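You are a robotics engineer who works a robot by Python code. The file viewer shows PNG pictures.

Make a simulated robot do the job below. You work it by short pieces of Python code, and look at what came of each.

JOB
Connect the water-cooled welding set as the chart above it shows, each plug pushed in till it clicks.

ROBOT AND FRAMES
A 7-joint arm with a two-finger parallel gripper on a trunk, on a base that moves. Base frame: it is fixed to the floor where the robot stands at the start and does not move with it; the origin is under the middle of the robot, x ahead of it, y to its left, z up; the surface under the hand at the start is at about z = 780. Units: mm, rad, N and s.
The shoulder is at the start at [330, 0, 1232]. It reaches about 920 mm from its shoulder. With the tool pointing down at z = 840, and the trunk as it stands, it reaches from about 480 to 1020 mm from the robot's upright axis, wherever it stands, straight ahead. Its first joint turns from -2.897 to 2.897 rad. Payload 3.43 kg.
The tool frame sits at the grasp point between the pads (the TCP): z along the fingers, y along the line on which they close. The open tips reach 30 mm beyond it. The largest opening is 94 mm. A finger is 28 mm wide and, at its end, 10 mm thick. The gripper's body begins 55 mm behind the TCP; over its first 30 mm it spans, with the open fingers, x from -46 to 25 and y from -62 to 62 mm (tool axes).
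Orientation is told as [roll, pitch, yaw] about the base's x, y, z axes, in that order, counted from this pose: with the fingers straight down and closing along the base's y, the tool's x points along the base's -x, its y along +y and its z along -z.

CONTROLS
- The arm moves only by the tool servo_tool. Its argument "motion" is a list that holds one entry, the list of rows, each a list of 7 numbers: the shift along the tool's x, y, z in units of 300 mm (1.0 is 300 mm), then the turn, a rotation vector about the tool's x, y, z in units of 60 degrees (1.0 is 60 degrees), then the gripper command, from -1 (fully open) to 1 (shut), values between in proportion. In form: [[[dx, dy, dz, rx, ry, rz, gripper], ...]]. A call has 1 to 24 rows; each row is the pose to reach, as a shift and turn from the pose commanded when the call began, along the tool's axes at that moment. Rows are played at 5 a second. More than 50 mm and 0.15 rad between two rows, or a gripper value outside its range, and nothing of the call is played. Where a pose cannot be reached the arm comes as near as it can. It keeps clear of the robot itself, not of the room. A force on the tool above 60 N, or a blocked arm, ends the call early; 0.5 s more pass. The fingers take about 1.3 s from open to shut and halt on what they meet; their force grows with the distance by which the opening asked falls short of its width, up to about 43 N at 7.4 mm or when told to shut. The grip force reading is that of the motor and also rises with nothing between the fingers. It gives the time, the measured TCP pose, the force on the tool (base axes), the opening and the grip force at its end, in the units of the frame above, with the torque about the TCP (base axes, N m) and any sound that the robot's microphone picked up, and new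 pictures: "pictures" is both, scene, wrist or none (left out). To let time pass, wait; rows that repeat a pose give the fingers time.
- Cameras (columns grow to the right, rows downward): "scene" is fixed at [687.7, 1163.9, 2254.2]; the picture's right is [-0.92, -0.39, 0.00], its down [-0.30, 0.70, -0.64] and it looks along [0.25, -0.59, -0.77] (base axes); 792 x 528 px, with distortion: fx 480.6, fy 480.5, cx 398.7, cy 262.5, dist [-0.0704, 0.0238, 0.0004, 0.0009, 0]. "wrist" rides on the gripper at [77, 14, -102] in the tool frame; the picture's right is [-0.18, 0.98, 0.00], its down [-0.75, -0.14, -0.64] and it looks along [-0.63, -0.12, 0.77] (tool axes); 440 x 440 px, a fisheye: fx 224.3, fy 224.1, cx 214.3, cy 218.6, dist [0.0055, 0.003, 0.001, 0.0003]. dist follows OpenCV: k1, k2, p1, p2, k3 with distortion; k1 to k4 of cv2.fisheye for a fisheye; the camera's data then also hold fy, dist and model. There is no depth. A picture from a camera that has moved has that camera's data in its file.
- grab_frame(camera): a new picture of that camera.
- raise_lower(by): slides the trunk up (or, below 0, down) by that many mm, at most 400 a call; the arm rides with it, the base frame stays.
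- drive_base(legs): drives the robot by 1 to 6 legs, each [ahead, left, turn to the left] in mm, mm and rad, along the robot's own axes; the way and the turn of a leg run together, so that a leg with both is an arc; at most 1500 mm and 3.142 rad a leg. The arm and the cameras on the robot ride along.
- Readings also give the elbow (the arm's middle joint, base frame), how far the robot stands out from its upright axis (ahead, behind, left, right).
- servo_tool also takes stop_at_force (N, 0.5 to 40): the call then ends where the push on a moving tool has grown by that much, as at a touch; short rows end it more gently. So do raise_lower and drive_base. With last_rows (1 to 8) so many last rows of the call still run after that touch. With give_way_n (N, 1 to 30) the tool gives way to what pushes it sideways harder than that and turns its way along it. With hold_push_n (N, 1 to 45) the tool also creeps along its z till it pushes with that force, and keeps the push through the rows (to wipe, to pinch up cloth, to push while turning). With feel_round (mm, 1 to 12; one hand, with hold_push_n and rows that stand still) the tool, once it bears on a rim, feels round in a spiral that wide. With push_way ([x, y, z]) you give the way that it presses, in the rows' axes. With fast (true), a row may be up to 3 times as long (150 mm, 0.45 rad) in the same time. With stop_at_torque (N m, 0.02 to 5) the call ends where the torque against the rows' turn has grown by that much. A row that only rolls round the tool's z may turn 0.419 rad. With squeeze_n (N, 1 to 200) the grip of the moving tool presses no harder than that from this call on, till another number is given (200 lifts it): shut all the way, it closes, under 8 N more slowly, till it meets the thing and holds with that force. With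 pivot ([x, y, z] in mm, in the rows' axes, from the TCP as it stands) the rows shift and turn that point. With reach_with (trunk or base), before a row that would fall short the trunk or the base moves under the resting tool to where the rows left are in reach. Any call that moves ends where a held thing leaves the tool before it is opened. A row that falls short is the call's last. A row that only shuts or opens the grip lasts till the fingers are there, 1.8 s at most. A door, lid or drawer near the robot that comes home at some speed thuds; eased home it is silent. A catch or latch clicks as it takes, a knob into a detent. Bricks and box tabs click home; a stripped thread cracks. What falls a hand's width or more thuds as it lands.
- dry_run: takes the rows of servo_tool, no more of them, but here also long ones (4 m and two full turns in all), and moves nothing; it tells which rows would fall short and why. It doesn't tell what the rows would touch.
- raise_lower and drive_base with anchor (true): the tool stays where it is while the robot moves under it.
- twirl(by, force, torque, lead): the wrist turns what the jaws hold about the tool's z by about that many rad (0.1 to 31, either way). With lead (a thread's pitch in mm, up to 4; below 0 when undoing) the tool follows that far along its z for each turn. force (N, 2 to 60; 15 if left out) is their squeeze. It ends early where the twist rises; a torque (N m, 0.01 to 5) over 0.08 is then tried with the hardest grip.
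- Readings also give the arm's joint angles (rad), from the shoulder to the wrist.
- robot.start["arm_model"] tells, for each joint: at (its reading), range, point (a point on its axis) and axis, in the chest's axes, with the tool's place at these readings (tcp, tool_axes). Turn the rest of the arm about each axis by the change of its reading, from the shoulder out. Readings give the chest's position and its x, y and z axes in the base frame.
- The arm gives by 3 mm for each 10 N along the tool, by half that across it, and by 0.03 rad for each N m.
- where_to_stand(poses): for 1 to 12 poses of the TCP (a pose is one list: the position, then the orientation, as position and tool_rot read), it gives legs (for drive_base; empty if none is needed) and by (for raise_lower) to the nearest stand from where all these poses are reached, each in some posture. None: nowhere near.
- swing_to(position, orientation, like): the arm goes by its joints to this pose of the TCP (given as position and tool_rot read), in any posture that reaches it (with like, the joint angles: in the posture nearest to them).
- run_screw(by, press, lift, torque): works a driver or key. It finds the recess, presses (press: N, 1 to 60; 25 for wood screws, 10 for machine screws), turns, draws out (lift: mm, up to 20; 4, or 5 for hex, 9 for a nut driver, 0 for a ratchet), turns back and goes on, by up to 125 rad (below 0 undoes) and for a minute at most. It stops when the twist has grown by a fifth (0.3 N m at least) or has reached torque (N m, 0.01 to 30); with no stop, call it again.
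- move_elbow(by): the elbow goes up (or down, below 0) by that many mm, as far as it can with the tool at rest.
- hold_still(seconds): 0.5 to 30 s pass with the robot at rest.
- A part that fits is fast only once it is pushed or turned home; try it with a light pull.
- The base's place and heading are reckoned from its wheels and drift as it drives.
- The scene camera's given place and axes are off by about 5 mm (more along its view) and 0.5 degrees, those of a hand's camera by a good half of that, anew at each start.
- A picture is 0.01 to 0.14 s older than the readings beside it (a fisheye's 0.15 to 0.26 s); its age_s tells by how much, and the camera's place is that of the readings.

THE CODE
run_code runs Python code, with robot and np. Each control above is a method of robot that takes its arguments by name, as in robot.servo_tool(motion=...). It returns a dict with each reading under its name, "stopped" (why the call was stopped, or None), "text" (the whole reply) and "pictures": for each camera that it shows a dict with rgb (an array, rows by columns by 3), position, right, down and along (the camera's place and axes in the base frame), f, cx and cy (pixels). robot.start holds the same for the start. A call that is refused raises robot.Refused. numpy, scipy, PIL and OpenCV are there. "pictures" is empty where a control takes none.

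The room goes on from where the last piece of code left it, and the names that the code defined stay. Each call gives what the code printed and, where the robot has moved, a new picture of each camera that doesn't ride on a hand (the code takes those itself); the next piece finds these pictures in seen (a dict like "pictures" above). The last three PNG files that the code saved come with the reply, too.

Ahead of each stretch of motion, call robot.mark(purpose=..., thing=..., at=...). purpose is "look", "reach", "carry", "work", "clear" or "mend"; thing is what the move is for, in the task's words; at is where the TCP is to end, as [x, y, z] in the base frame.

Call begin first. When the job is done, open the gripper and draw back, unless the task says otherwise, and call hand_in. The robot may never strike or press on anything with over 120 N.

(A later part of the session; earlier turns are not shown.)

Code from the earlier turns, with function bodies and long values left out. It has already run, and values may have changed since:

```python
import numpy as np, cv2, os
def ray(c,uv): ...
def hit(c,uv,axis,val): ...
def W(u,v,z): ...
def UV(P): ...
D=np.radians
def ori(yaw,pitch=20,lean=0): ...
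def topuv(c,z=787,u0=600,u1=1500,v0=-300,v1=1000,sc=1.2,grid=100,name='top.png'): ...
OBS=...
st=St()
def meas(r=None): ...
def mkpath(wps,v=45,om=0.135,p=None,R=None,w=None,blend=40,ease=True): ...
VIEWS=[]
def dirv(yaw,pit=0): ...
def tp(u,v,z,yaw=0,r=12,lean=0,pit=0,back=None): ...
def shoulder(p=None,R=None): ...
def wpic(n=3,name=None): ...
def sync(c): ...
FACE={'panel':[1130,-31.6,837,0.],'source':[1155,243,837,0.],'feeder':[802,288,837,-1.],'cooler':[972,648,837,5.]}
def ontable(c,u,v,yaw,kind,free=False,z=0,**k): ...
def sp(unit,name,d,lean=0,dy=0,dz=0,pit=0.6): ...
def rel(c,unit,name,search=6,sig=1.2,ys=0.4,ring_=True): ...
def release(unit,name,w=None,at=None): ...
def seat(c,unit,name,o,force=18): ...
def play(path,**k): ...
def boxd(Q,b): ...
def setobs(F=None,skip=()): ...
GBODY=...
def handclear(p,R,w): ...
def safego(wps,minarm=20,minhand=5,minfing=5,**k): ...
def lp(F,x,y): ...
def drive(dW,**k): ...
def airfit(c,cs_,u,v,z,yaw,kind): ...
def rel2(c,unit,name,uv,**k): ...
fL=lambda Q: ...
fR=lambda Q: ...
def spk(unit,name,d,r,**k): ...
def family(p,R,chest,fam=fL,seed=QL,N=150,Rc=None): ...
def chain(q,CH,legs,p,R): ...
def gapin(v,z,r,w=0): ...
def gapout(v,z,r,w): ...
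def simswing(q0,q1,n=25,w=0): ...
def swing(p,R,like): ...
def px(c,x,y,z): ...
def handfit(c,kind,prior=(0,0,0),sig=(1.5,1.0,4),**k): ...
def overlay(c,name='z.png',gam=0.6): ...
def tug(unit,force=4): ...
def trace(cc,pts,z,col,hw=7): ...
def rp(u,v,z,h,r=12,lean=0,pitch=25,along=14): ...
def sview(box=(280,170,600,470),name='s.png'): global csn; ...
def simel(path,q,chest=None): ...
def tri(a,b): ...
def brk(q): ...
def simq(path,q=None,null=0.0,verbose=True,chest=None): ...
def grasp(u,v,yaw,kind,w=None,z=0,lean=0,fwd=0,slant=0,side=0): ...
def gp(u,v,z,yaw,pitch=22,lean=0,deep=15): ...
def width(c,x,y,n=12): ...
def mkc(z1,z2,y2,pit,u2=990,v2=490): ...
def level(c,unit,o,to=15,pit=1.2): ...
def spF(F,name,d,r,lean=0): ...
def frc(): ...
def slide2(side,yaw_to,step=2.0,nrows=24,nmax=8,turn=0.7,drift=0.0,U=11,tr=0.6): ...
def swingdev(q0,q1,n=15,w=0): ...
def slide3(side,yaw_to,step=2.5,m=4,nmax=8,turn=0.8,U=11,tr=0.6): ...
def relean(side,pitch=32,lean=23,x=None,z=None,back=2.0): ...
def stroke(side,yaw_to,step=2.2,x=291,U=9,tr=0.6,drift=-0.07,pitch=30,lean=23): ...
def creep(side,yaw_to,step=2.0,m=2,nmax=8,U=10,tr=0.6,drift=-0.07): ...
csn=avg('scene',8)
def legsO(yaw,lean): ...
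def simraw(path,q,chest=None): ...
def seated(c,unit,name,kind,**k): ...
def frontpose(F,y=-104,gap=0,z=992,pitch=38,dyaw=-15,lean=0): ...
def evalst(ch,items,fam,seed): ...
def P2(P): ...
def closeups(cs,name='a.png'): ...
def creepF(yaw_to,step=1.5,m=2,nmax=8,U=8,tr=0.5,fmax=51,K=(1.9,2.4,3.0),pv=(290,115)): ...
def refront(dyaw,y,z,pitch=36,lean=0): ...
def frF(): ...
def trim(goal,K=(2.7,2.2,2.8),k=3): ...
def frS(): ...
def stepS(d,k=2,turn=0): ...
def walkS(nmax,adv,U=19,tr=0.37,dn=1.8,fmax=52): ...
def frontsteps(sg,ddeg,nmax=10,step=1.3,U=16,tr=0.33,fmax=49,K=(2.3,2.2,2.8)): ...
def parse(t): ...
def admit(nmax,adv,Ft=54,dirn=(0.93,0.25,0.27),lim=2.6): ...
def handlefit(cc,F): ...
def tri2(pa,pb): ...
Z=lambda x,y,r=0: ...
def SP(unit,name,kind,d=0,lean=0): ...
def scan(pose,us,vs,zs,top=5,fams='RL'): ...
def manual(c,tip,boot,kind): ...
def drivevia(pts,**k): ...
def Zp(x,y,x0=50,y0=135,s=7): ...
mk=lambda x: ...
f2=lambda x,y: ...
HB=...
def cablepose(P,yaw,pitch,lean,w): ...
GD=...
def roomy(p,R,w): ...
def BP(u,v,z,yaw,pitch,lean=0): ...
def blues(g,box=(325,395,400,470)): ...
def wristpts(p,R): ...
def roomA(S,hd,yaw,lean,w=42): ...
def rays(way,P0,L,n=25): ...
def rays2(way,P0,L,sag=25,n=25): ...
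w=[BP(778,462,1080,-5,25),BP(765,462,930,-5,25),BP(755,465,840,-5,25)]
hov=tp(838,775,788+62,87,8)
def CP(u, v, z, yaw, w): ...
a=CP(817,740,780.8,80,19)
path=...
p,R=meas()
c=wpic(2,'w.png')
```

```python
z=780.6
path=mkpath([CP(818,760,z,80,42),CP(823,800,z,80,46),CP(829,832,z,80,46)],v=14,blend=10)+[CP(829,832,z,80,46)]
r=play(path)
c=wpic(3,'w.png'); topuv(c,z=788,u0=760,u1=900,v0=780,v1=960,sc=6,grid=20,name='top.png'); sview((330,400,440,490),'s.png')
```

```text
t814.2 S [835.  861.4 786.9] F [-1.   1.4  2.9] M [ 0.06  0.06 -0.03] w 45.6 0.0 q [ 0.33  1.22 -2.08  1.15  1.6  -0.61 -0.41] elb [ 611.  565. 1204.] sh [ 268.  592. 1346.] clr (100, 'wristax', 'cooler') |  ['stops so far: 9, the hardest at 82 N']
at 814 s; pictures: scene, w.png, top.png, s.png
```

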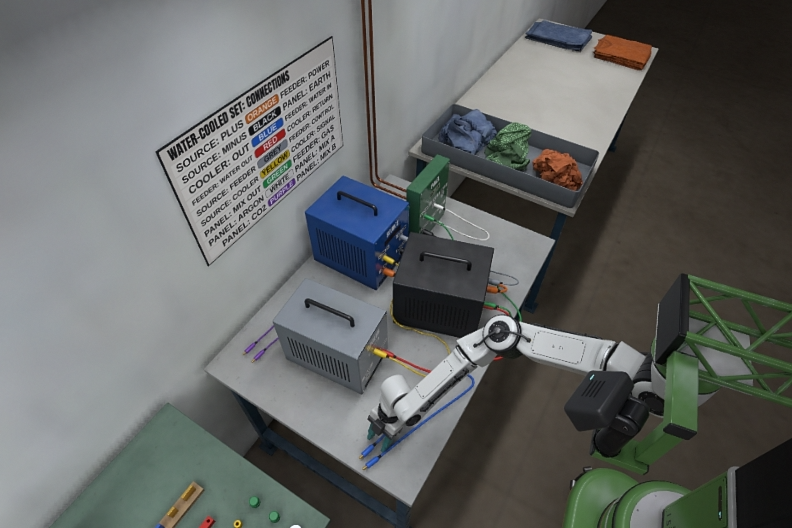

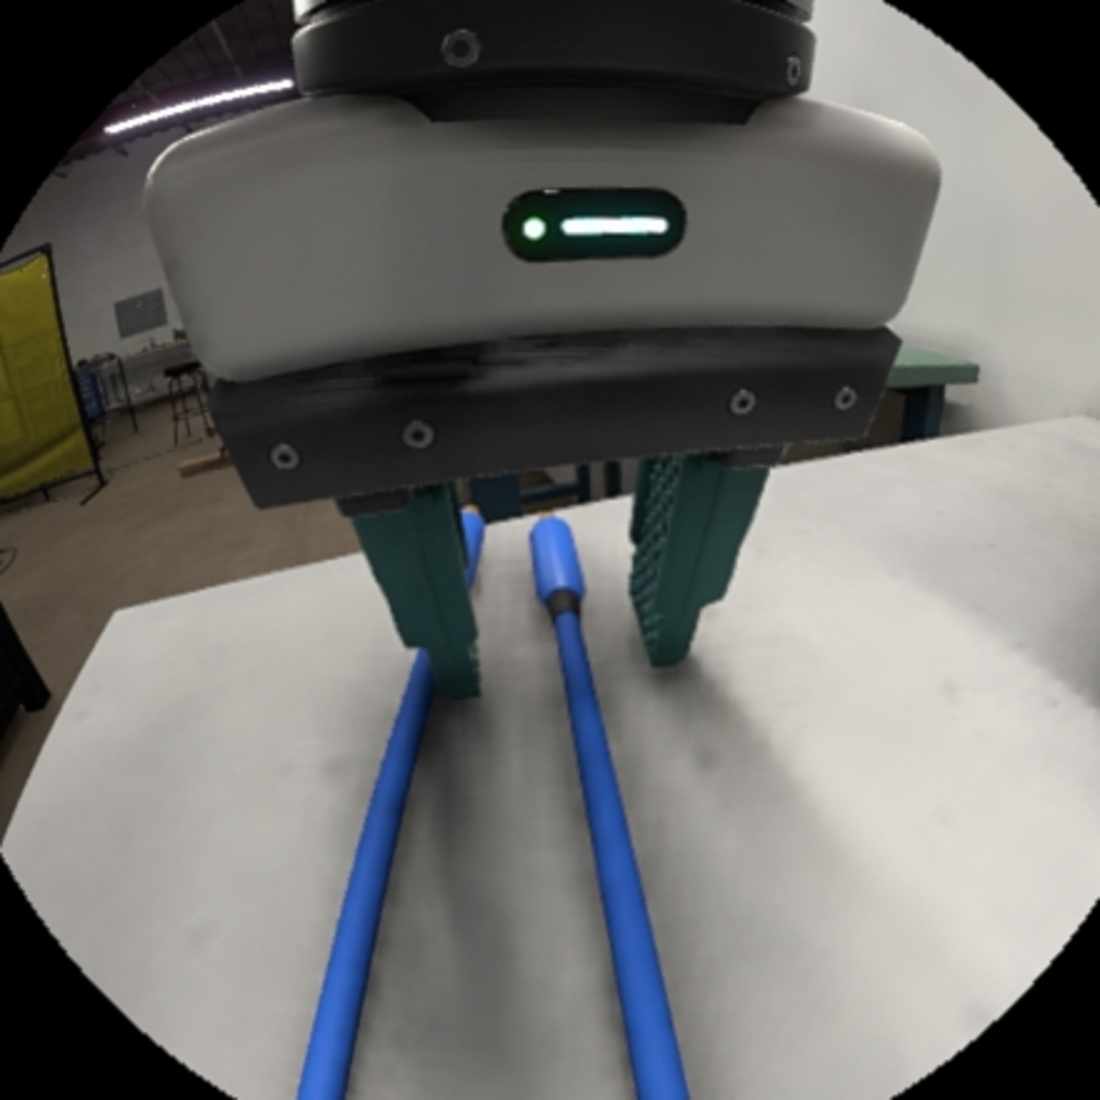

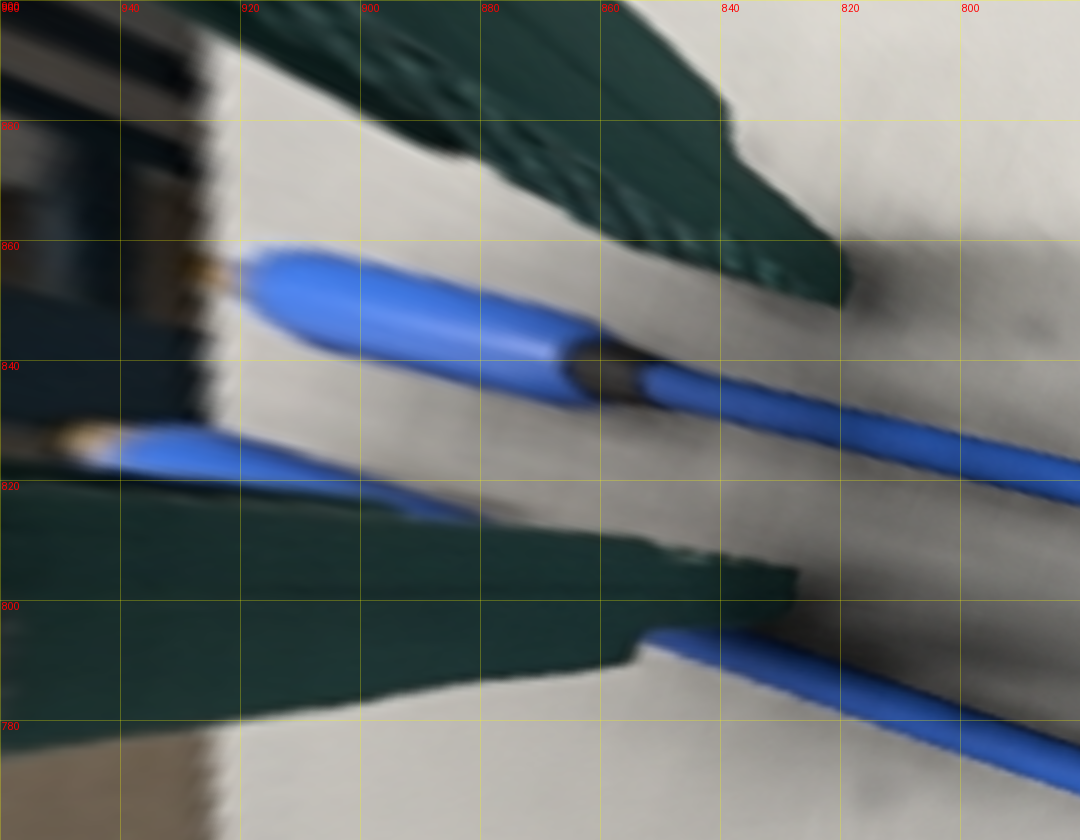

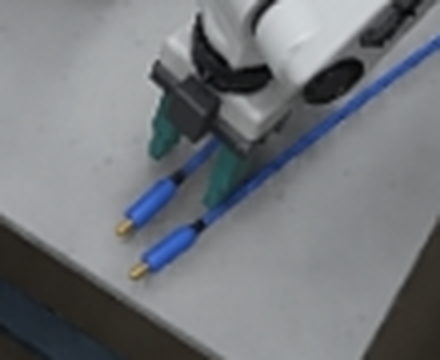

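```python
xy,im=ontable(c,849,901,76,'water'); im.save('a.png'); u,v,yaw=xy[:3]
assert abs(u-849)<6 and abs(v-901)<9 and abs(yaw-76)<6
st.kind='water'; st.rad=8
p0,_=meas(); zc=UV(st.p)[2]
p1,R1=tp(u,v,787,yaw,8); p1[2]=st.p[2]+0.3
r=play(mkpath([(p1,R1,30)],v=14,ease=False)+[(p1,R1,0)]*3)
c=wpic(3,'w.png'); S=UV(shoulder(c['tp2'],c['tR2'])+shoulder())/2; al=(u-S[0])*np.cos(D(yaw))+(v-S[1])*np.sin(D(yaw)); up=788-S[2]
print('expected',al,up); st.hx,im=handfit(c,'water',prior=(al,min(up,1.1),0),sig=(2,0.6,4)); im.save('h.png'); st.held=st.r['grip_width']
```

```text
on table [848.2 899.7  76.4   2.5] rms 0.3
t815.8 S [848.6 898.8 786.4] F [-1.1  0.6  0.6] M [ 0.02 -0.01 -0.02] w 14.2 43.2 q [ 0.21  1.2  -2.04  1.01  1.64 -0.62 -0.37] elb [ 610.  606. 1199.] sh [ 268.  593. 1346.] clr (102, 'wristax', 'cooler') |  ['mean force: [0.31, -0.59, 1.38]', 'stops so far: 9, the hardest at 82 N']
expected 0.9240176652336052 1.369555799860109
in hand: along,up,tilt,left,yaw [ 4.5  2.1  3.6 -0.2  0.4] rms 0.51
at 816 s; pictures: scene, w.png, a.png, h.png
```

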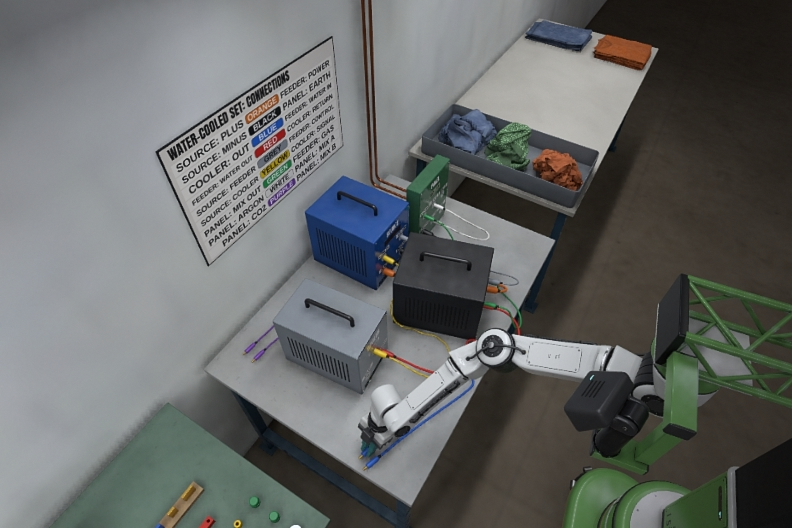

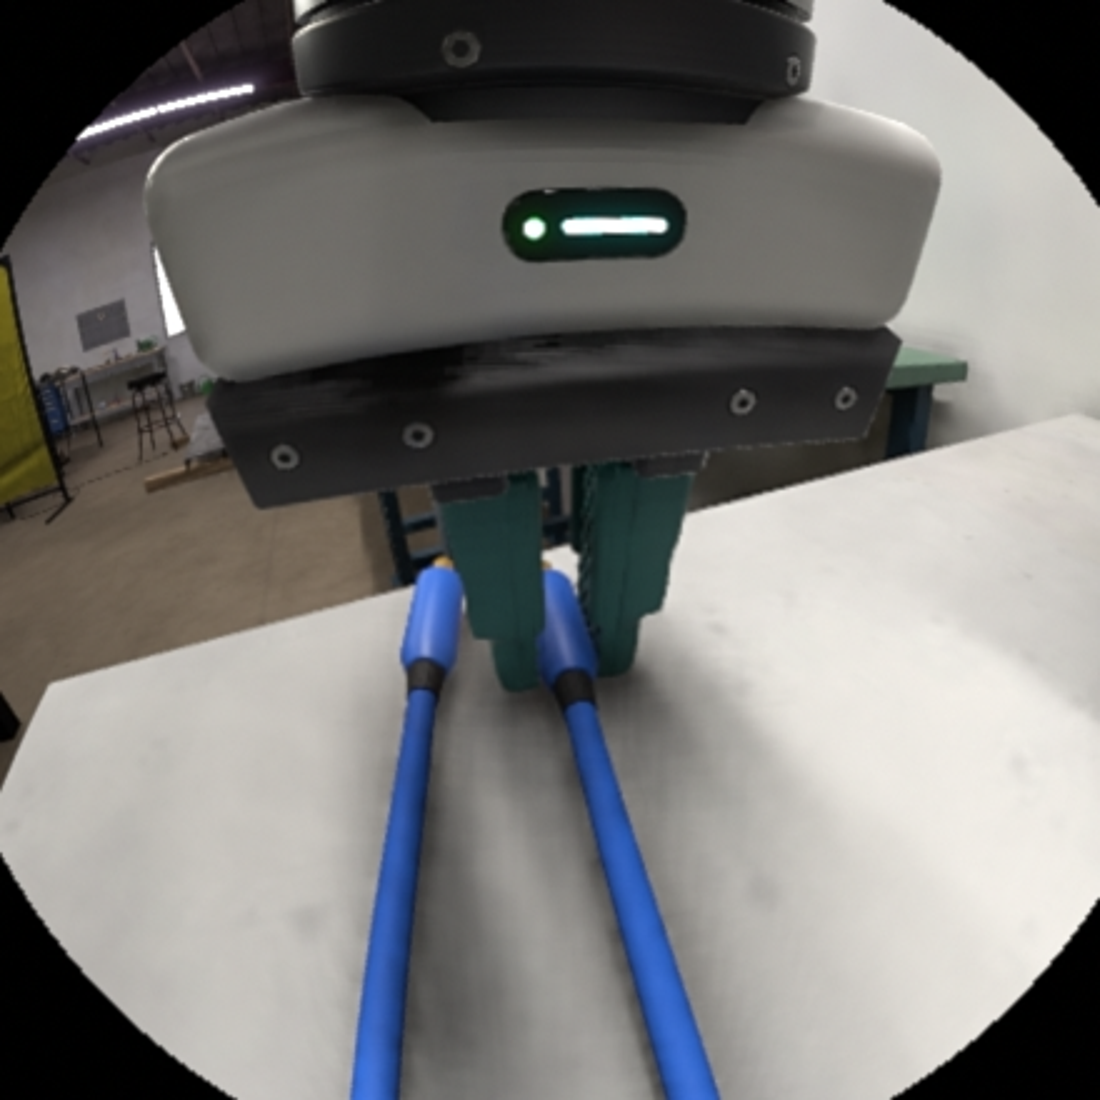

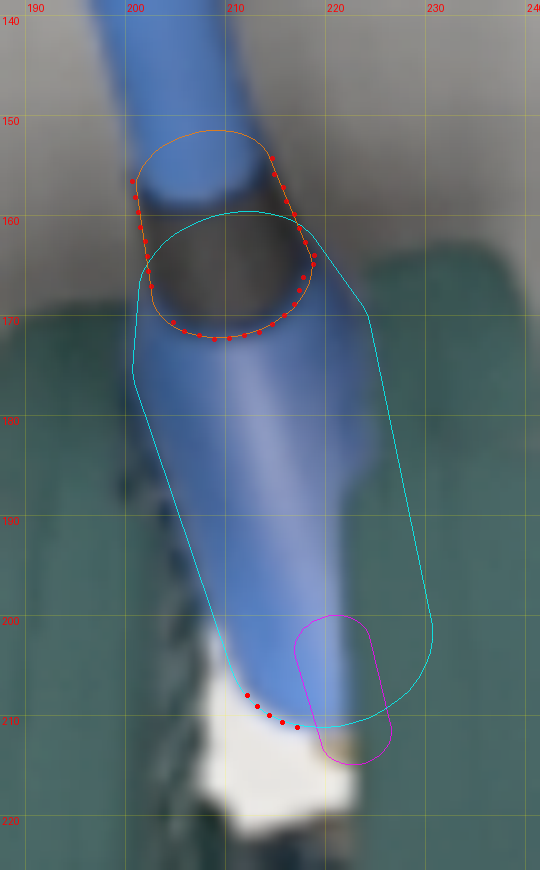

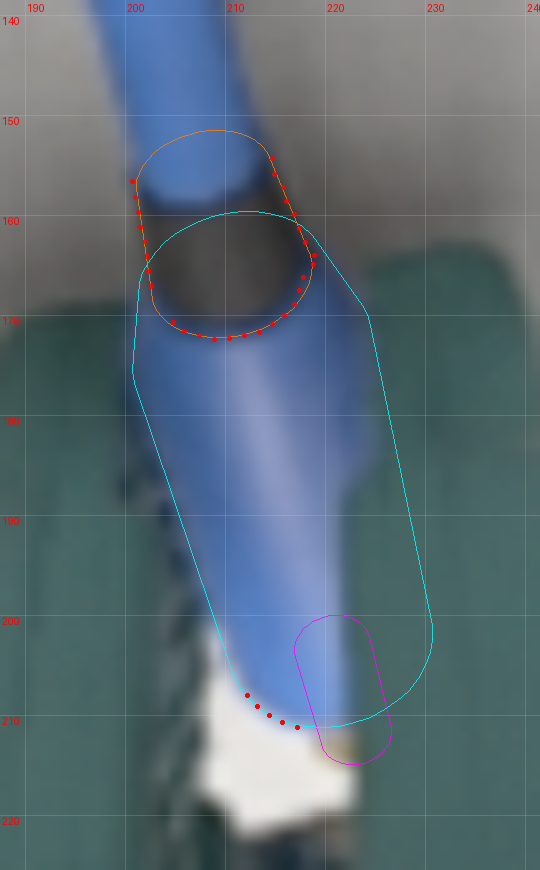

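```python
T=sp('cooler','OUT',20,-23); T2=sp('cooler','OUT',50,-23)
robot.mark(purpose='carry',thing='blue plug to COOLER: OUT',at=[float(x) for x in T[0]])
m0=tp(852,890,825,74,8); m=tp(885,810,880,45,8,-8)
simq(mkpath([(m0[0],m0[1],0),(m[0],m[1],0),(T2[0],T2[1],0),(T[0],T[1],0),(*sp('cooler','OUT',-2,-23),0)],v=30))
r=safego([(m0[0],m0[1],0),(m[0],m[1],0),(T2[0],T2[1],0),(T[0],T[1],0),(T[0],T[1],0)],minhand=3,minfing=3,v=30,blend=25)
r=play([(T[0],T[1],0)]*2)
c=wpic(3); hx2,im=handfit(c,'water',prior=tuple(st.hx[:3]),sig=(1.,0.6,2))
o,F=rel(c,'cooler','OUT',sig=1.5); sview((300,260,560,490),'s.png')
```

```text
14 rows; end q [ 0.24  1.26 -2.18  0.95  1.06 -1.05  1.11] elb [ 616.  595. 1214.] arm (65, 'cooler', 'wristax', 13) hand (6, 'cooler', 'body', 13) fing (9, 'cooler', 13) margin (0.35, 'j3', 3) err 0.0
13 rows; end q [ 0.31  1.29 -2.2   1.11  1.   -1.09  1.2 ] elb [ 619.  571. 1222.] arm (85, 'cooler', 'wristax', 12) hand (21, 'pSIGNAL', 'body', 11) fing (31, 'cooler', 12) margin (0.34, 'j3', 3) err 0.0
t819.4 S [941.4 687.3 838.5] F [-0.6 -0.6 -0.5] M [-0.03 -0.    0.03] w 14.1 42.5 q [ 0.33  1.25 -2.13  1.1   0.96 -1.13  1.16] elb [ 615.  568. 1213.] sh [ 268.  593. 1346.] clr (83, 'wristax', 'cooler') |  ['stops so far: 9, the hardest at 82 N']
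t819.9 S [941.7 687.5 838. ] F [-0.3  0.2 -0.3] M [-0.01 -0.    0.08] w 14.1 42.9 q [ 0.32  1.25 -2.13  1.09  0.96 -1.13  1.16] elb [ 616.  569. 1211.] sh [ 268.  592. 1346.] clr (83, 'wristax', 'cooler') |  ['mean force: [0.1, -0.07, -0.13]', 'stops so far: 9, the hardest at 82 N']
in hand: along,up,tilt,left,yaw [ 4.1  1.9  5.3 -0.6  0.1] rms 0.37
rel: shoulder before, tip left, tip up [18.8 -1.5  1.2] yaw,pitch [0.3 0.3] face [969.7 642.9 840.4   5.6] [] 4 edge pts, chi 0.8
at 820 s; pictures: scene, a.png, s.png
```

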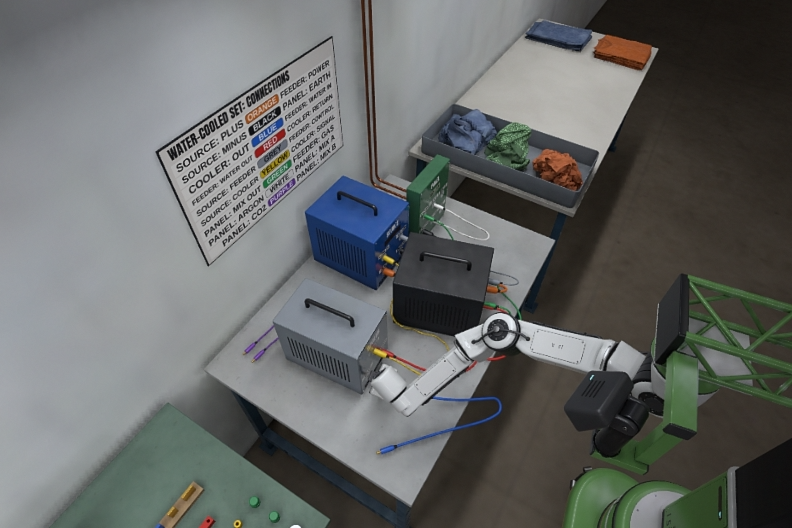

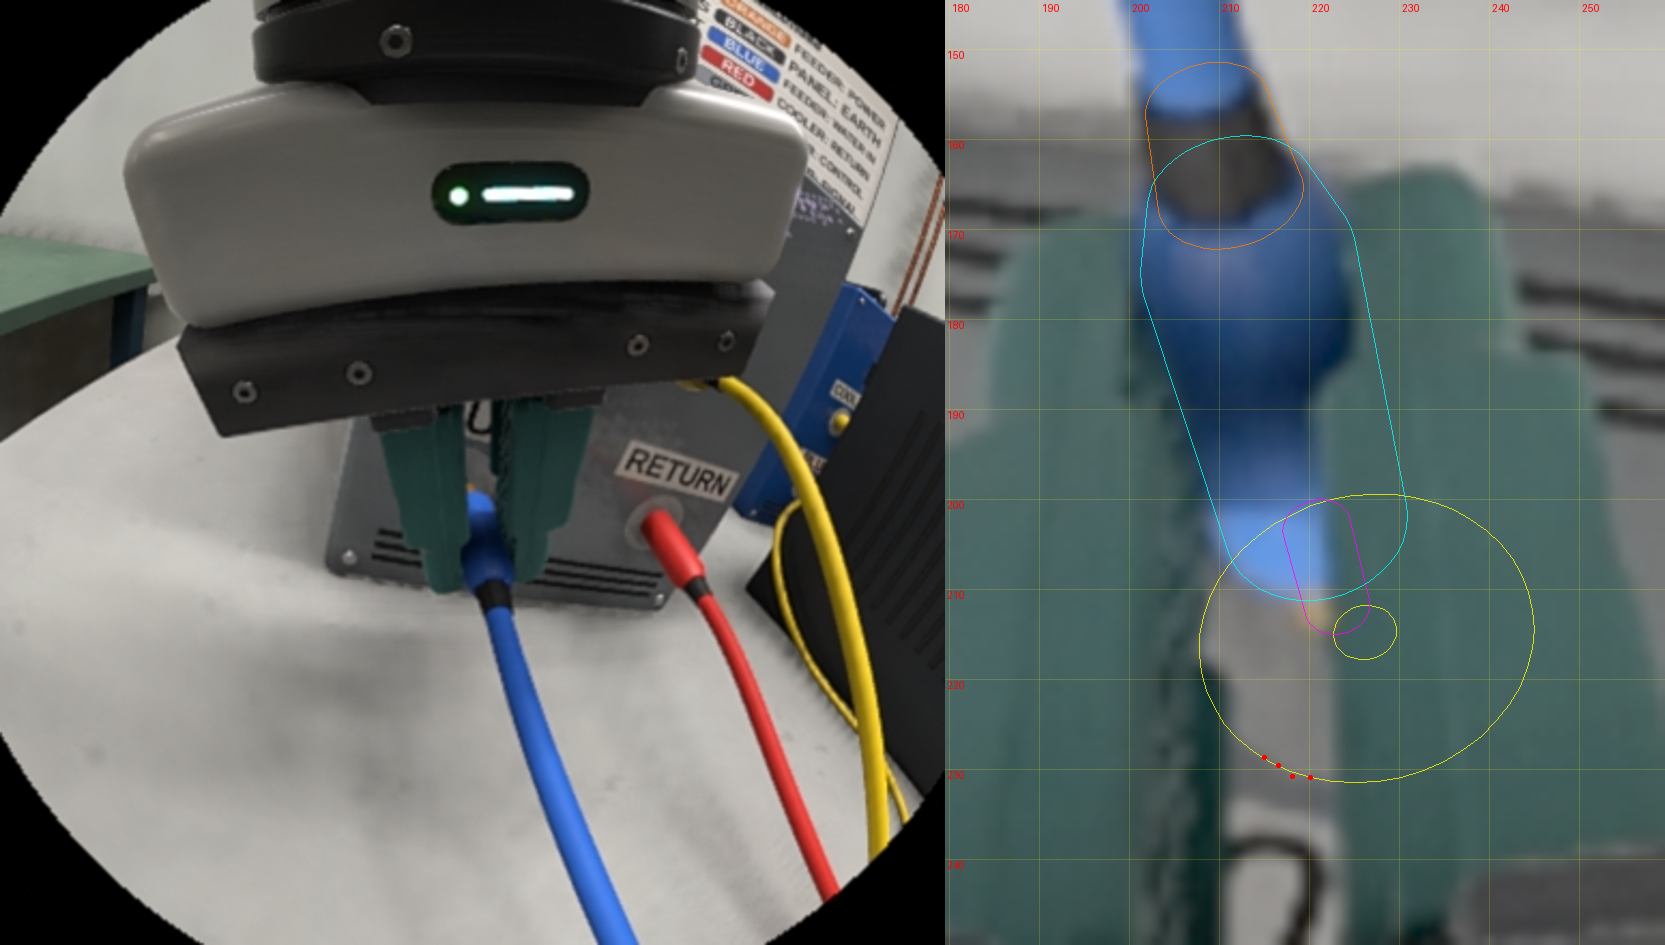

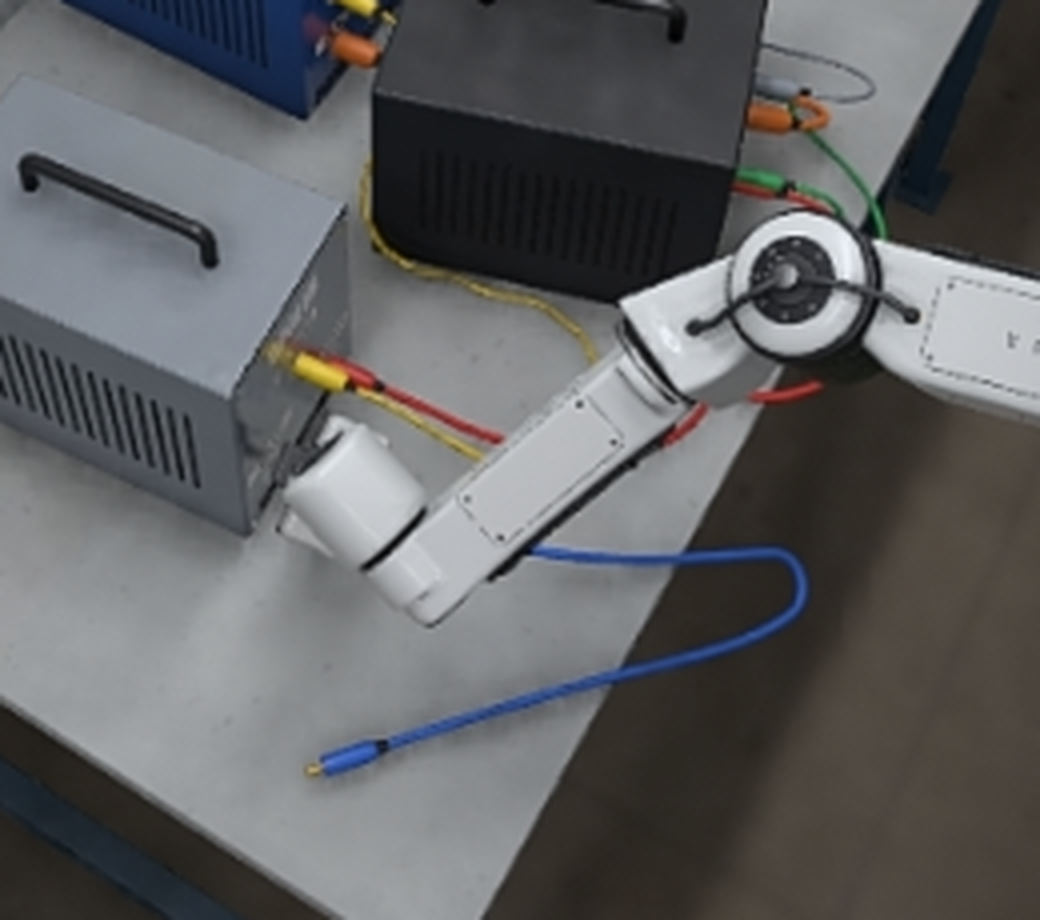

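```python
def onface(cc,uv,unit,F=None):
    F=FACE[unit] if F is None else F; P=W(*F[:3]); a=dirv(F[3]); rr=ray(cc,np.array([uv],float))[0]; X=cc['position']+rr*((P-cc['position'])@a)/(rr@a)-P
    return np.array([X@dirv(F[3]+90),X[2]])
def blob(cc,uv,r=4,sign=1):
    g=cc['rgb'].astype(float).mean(2)*sign; uv=np.array(uv,float)
    for _ in range(3):
        x0,y0=np.round(uv).astype(int); s=g[y0-r:y0+r+1,x0-r:x0+r+1]; Y,X=np.mgrid[y0-r:y0+r+1,x0-r:x0+r+1]; m=(X-uv[0])**2+(Y-uv[1])**2<=r*r
        bg=np.percentile(s[m],25); w=np.clip(s-bg,0,None); w=np.minimum(w,0.6*w[m].max())*m; uv=np.array([(w*X).sum(),(w*Y).sum()])/w.sum()
    return uv
old=[v_ for v_ in VIEWS[-25:] if abs(UV(v_['tp'])[1]-639)<6 and v_['w']>25 and abs(UV(v_['tp'])[0]-943)<8][-1]
fl=lambda x,y,S=1100: np.array([439-((x+.5)*440/S-.5),439-((y+.5)*440/S-.5)])
h=onface(old,blob(old,fl(441,789),5,-1),'cooler'); s1=onface(old,blob(old,fl(390,858)),'cooler'); s2=onface(old,blob(old,fl(746,795)),'cooler'); print(h,s1,s2)
n1=onface(c,blob(c,fl(348,557,945),5),'cooler'); n2=onface(c,blob(c,fl(660,601,945),5),'cooler'); print(n1,n2,'-> hole',h+n1-s1,h+n2-s2)
st.hx=hx2; o,F=rel(c,'cooler','OUT',sig=1.5)
```

```text
[49.90193189  0.11964724] [ 83.90159395 -47.04154517] [-83.79054645 -49.17403841]
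[ 85.11253064 -46.21681983] [-92.28200776 -50.19028388] -> hole [51.11286858  0.94437258] [41.41047058 -0.89659822]
rel: shoulder before, tip left, tip up [19.2 -1.6  1.5] yaw,pitch [0.9 1.8] face [969.7 642.9 840.4   5.6] [] 4 edge pts, chi 0.8
at 820 s; pictures: a.png
```

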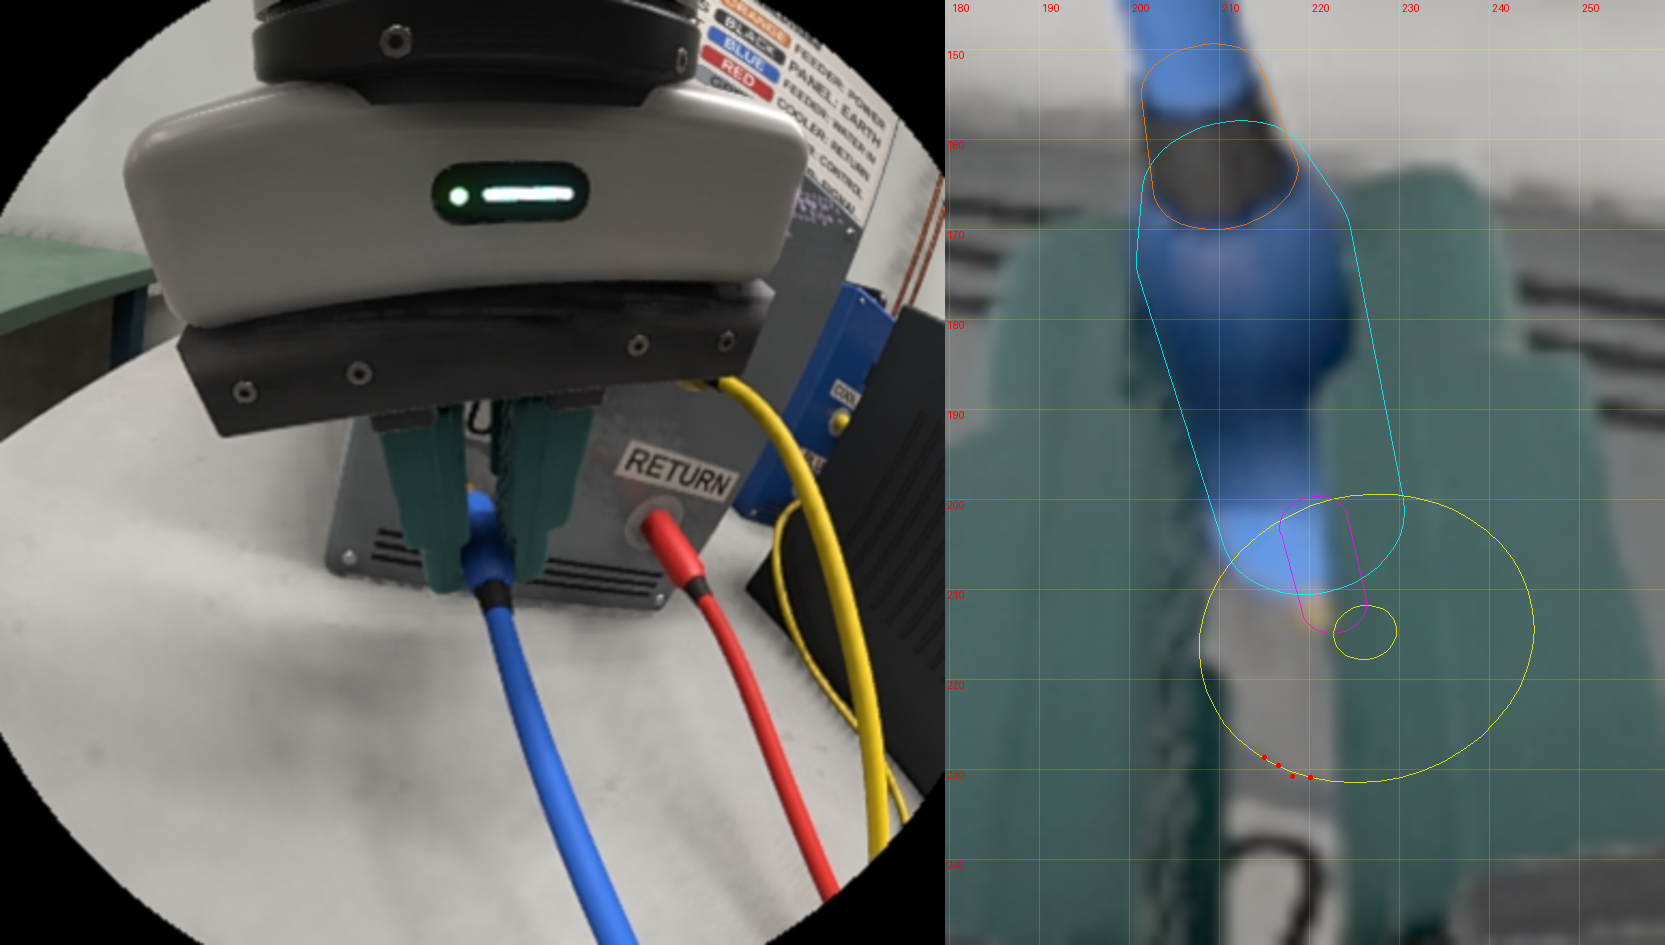

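```python
o=np.array([19.2,-1.9,1.0])
ok=seat(c,'cooler','OUT',o,force=20)
c=wpic(2,'w.png')
```

```text
t823.1 S [961.8 691.7 838.7] F [-17.7  -5.8   4.9] M [-0.12  0.07 -0.17] w 14.1 43.0 q [ 0.21  1.22 -2.08  0.85  1.07 -1.11  1.02] elb [ 608.  608. 1205.] sh [ 267.  592. 1346.] clr (59, 'wristax', 'cooler') |  ['heard: snap', 'stops so far: 9, the hardest at 82 N']
SNAP
t823.9 S [962.6 692.9 838.2] F [ 8.4  0.8 -2.6] M [ 0.04 -0.17  0.1 ] w 14.1 42.7 q [ 0.24  1.23 -2.08  0.91  1.03 -1.1   1.05] elb [ 613.  598. 1203.] sh [ 269.  592. 1346.] clr (62, 'wristax', 'cooler') |  ['mean force: [8.79, -1.3, -1.74]', 'stops so far: 9, the hardest at 82 N']
   pull 8.8 N, hand moved -0.3
at 824 s; pictures: scene, w.png
```

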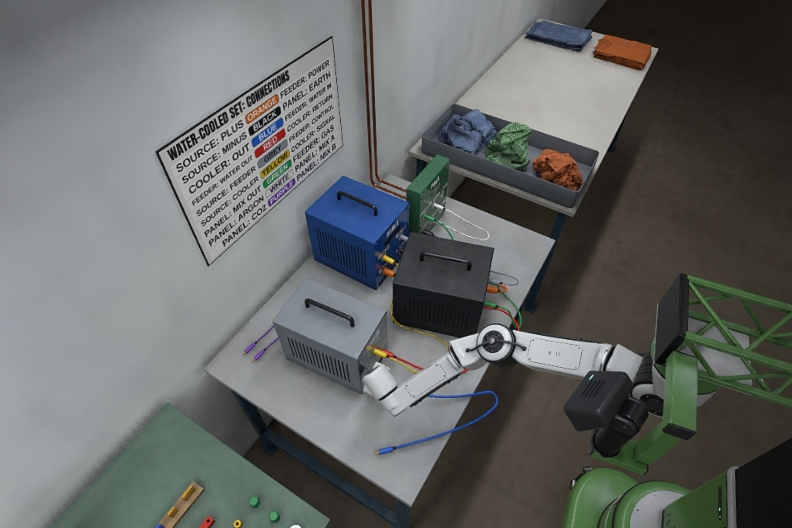

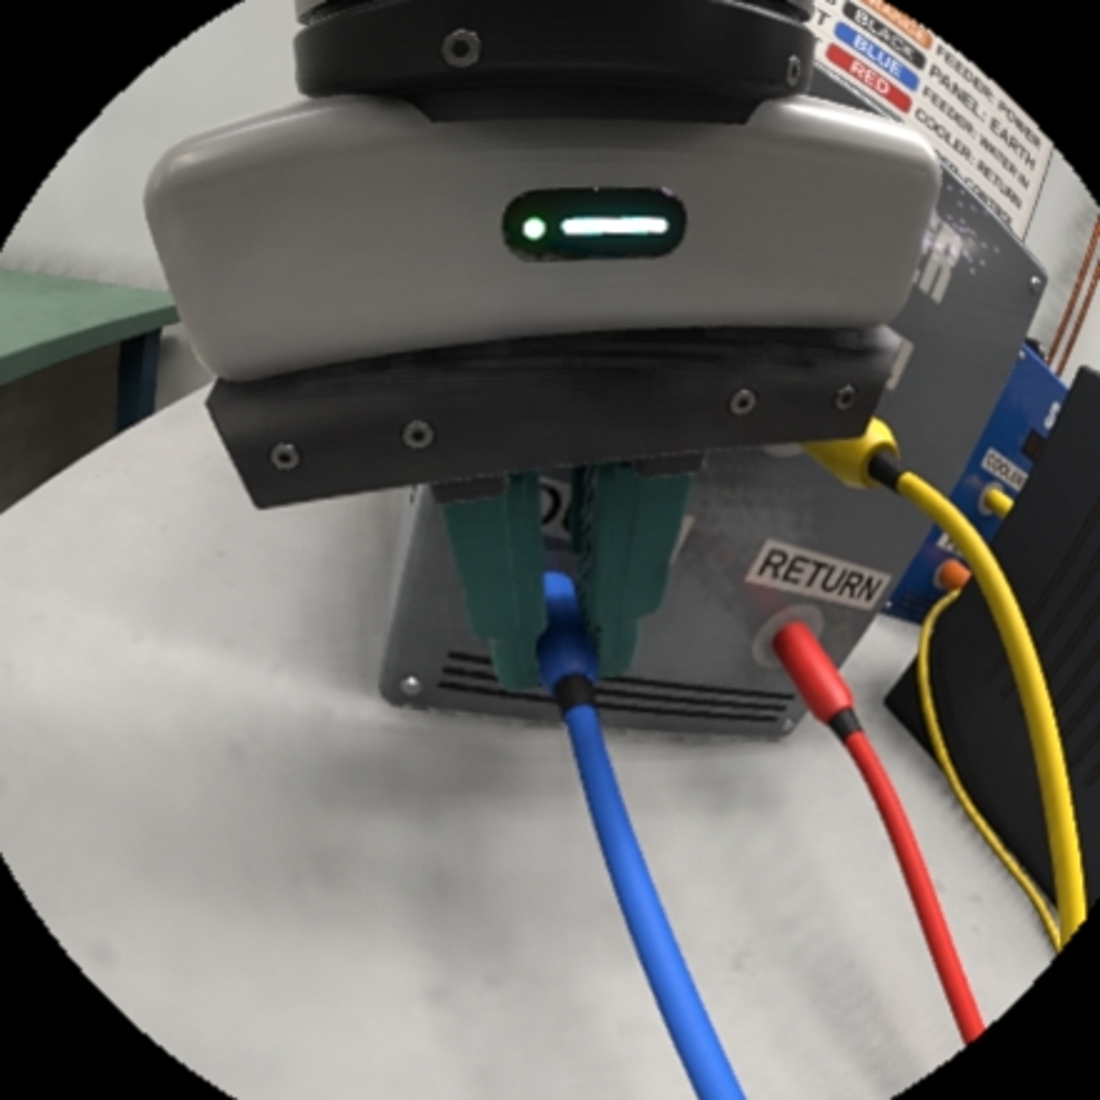

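```python
release('cooler','OUT',w=28); st.hx=np.zeros(5); st.held=0; setobs(); OBS['cooler']['b']=[1,305,-95,97,1011]
sview((330,400,440,490),'s.png')
A=UV(hit(csn,np.array([376.8,452.7]),2,790)); B=UV(hit(csn,np.array([396.5,446.6]),2,790)); e=(A-B)[:2]; yaw=np.degrees(np.arctan2(e[1],e[0])); S=A[:2]-14*e/np.linalg.norm(e); print(A,B,yaw,S)
u,v=S+[-2,-5]
robot.mark(purpose='reach',thing='second plug of the blue lead',at=[float(x) for x in tp(u,v,788,yaw,8)[0]])
hov=tp(u-12*np.cos(D(yaw)),v-12*np.sin(D(yaw)),788+58,yaw,8)
r=safego([(st.p-st.R@[0,0,45],st.R,28),(W(860,770,925),ori(25,22,-8),28),(hov[0],hov[1],28),(hov[0],hov[1],28)],blend=20,minfing=4,minhand=4,v=35)
c=wpic(3,'w.png'); xy,im=ontable(c,u,v,yaw,'water'); im.save('a.png')
```

```text
t825.1 S [962.7 690.3 838.9] F [0.4 0.  0.5] M [ 0.   -0.02  0.01] w 28.2 0.1 q [ 0.24  1.23 -2.08  0.91  1.02 -1.1   1.05] elb [ 610.  595. 1203.] sh [ 268.  592. 1345.] clr (63, 'wristax', 'cooler') |  ['mean force: [0.57, 0.03, -0.89]', 'stops so far: 9, the hardest at 82 N']
[820.78265963 874.43856028 790.        ] [779.85129407 827.76744735 790.        ] 48.748682904284365 [811.55157626 863.91301517]
9 rows; end q [ 0.54  1.28 -2.14  1.65  0.87 -0.76  0.81] elb [ 604.  493. 1219.] arm (76, 'cooler', 'wristax', 0) hand (10, 'cooler', 'body', 0) fing (8, 'pOUT', 0) margin (0.42, 'j3', 8) err 0.0
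t827.4 S [798.8 850.7 844. ] F [ 0.3 -0.6  0.9] M [-0.02  0.02 -0.02] w 28.2 0.1 q [ 0.54  1.27 -2.13  1.66  0.87 -0.78  0.81] elb [ 604.  494. 1217.] sh [ 268.  593. 1345.] clr (194, 'wristax', 'cooler') |  ['stops so far: 9, the hardest at 82 N']
on table [811.6 864.5  47.3  -0. ] rms 0.34
at 827 s; pictures: scene, s.png, w.png, a.png
```

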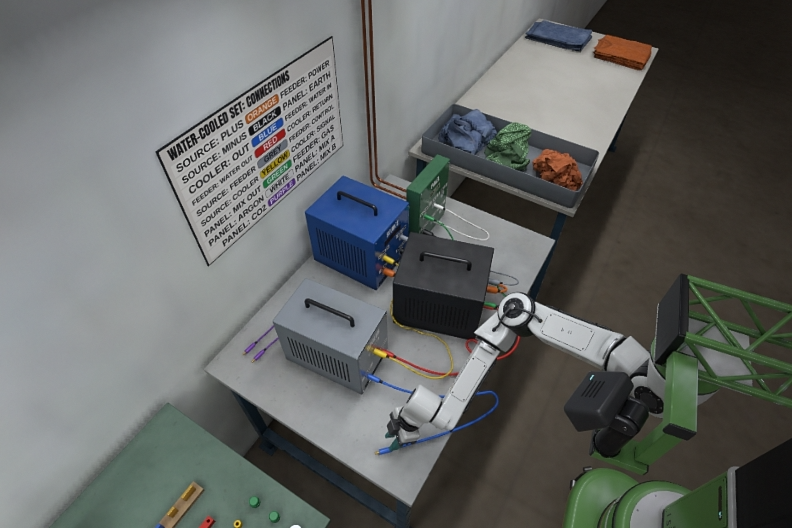

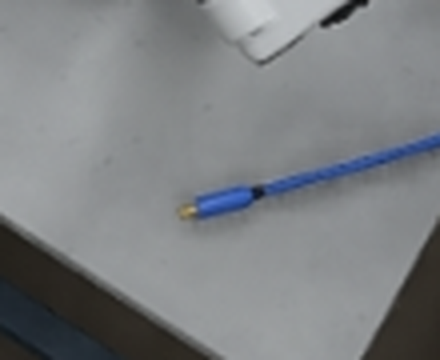

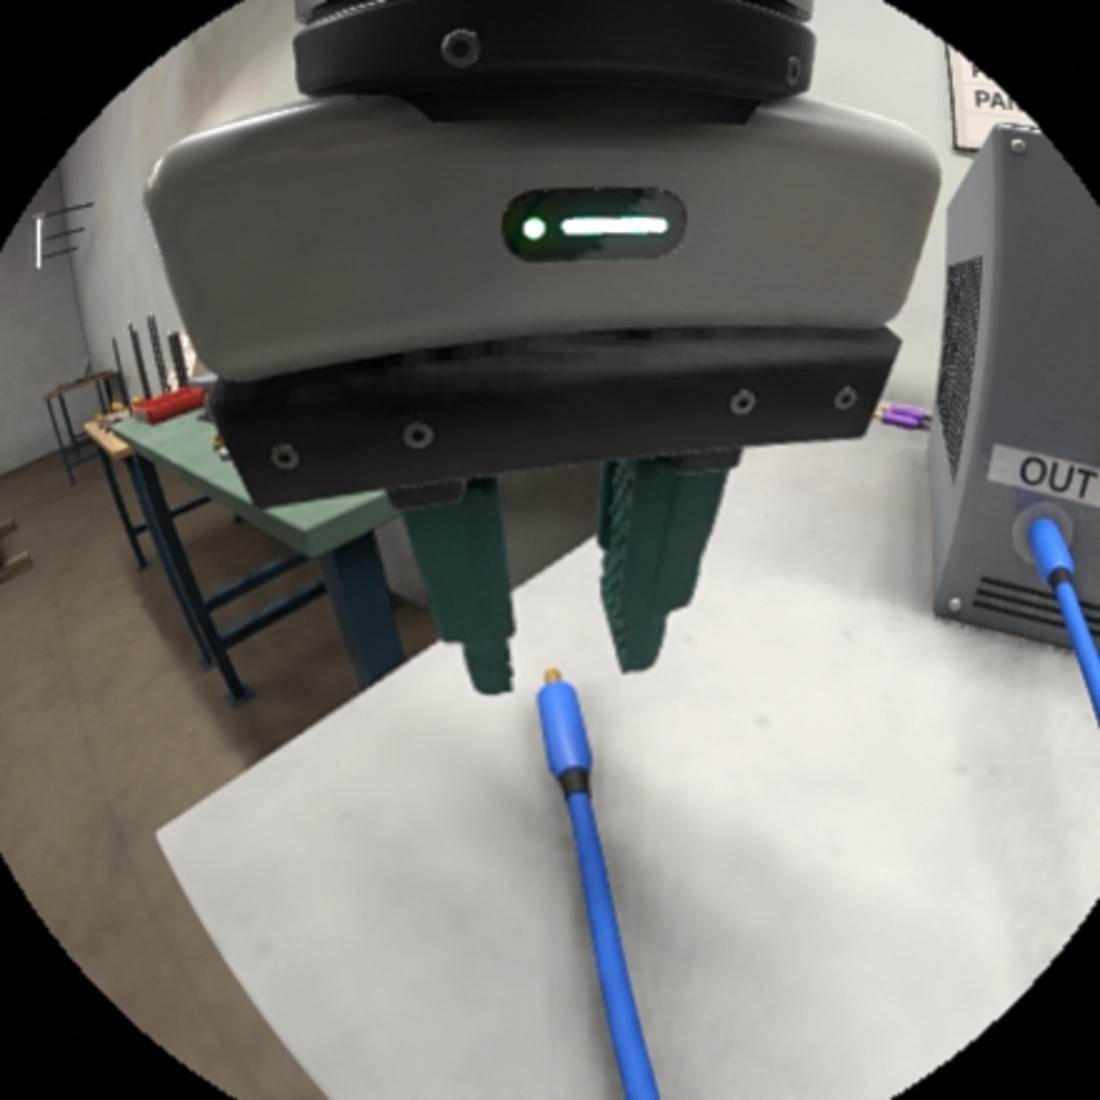

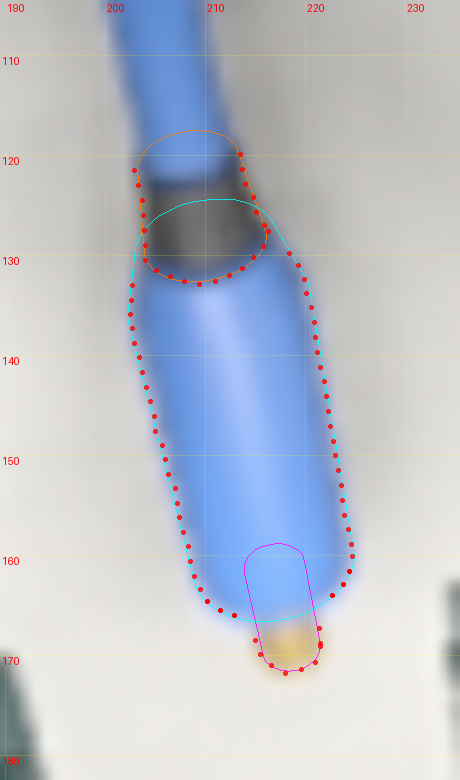

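```python
sync(c); u,v,yaw=xy[:3]
c=grasp(u,v,yaw,'water',28,fwd=-1.5)
for ln in (-28,-32,-36,-40):
    T0=sp('feeder','WATER IN',-2,ln); print(ln,handclear(*T0,15), round(float(boxd(UV(T0[0]+np.r_[GBODY,GD,HB]@T0[1].T),OBS['pGAS']).min()),1))
```

```text
t828.3 S [809.4 866.7 797.8] F [-0.5  0.1  0.4] M [0.01 0.   0.01] w 28.2 0.0 q [ 0.45  1.18 -2.14  1.48  0.85 -0.71  0.8 ] elb [ 599.  524. 1183.] sh [ 268.  593. 1344.] clr (184, 'wristax', 'cooler') |  ['stops so far: 9, the hardest at 82 N']
t830.0 S [809.6 864.8 785.9] F [-0.6  0.4  1.6] M [ 0.01  0.03 -0.04] w 28.2 0.1 q [ 0.45  1.16 -2.14  1.44  0.84 -0.7   0.79] elb [ 593.  528. 1178.] sh [ 268.  593. 1344.] clr (184, 'wristax', 'cooler') | stopped in row 5: the force on the tool changed by as much as was asked; th ['stops so far: 9, the hardest at 82 N']
t831.1 S [809.8 864.9 786.4] F [ 0.2 -0.2  0.1] M [ 0.03  0.01 -0.01] w 14.5 43.3 q [ 0.45  1.16 -2.14  1.44  0.84 -0.7   0.79] elb [ 593.  528. 1178.] sh [ 268.  593. 1344.] clr (183, 'wristax', 'cooler') |  ['mean force: [0.05, -0.01, -0.03]', 'stops so far: 9, the hardest at 82 N']
expected along, up 1.1 1.1
in hand: along,up,tilt,left,yaw [2.2 1.2 0.9 0.  0.3] rms 0.4
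-28 {'body': (2, 'pGAS'), 'cam': (100, 'pGAS'), 'fing': (6, 'feeder')} 2.3
-32 {'body': (6, 'pGAS'), 'cam': (104, 'pGAS'), 'fing': (6, 'feeder')} 6.6
-36 {'body': (8, 'feeder'), 'cam': (108, 'pGAS'), 'fing': (6, 'feeder')} 11.6
-40 {'body': (8, 'feeder'), 'cam': (112, 'pGAS'), 'fing': (6, 'feeder')} 16.8
at 831 s; pictures: scene, w.png, a.png, h.png
```

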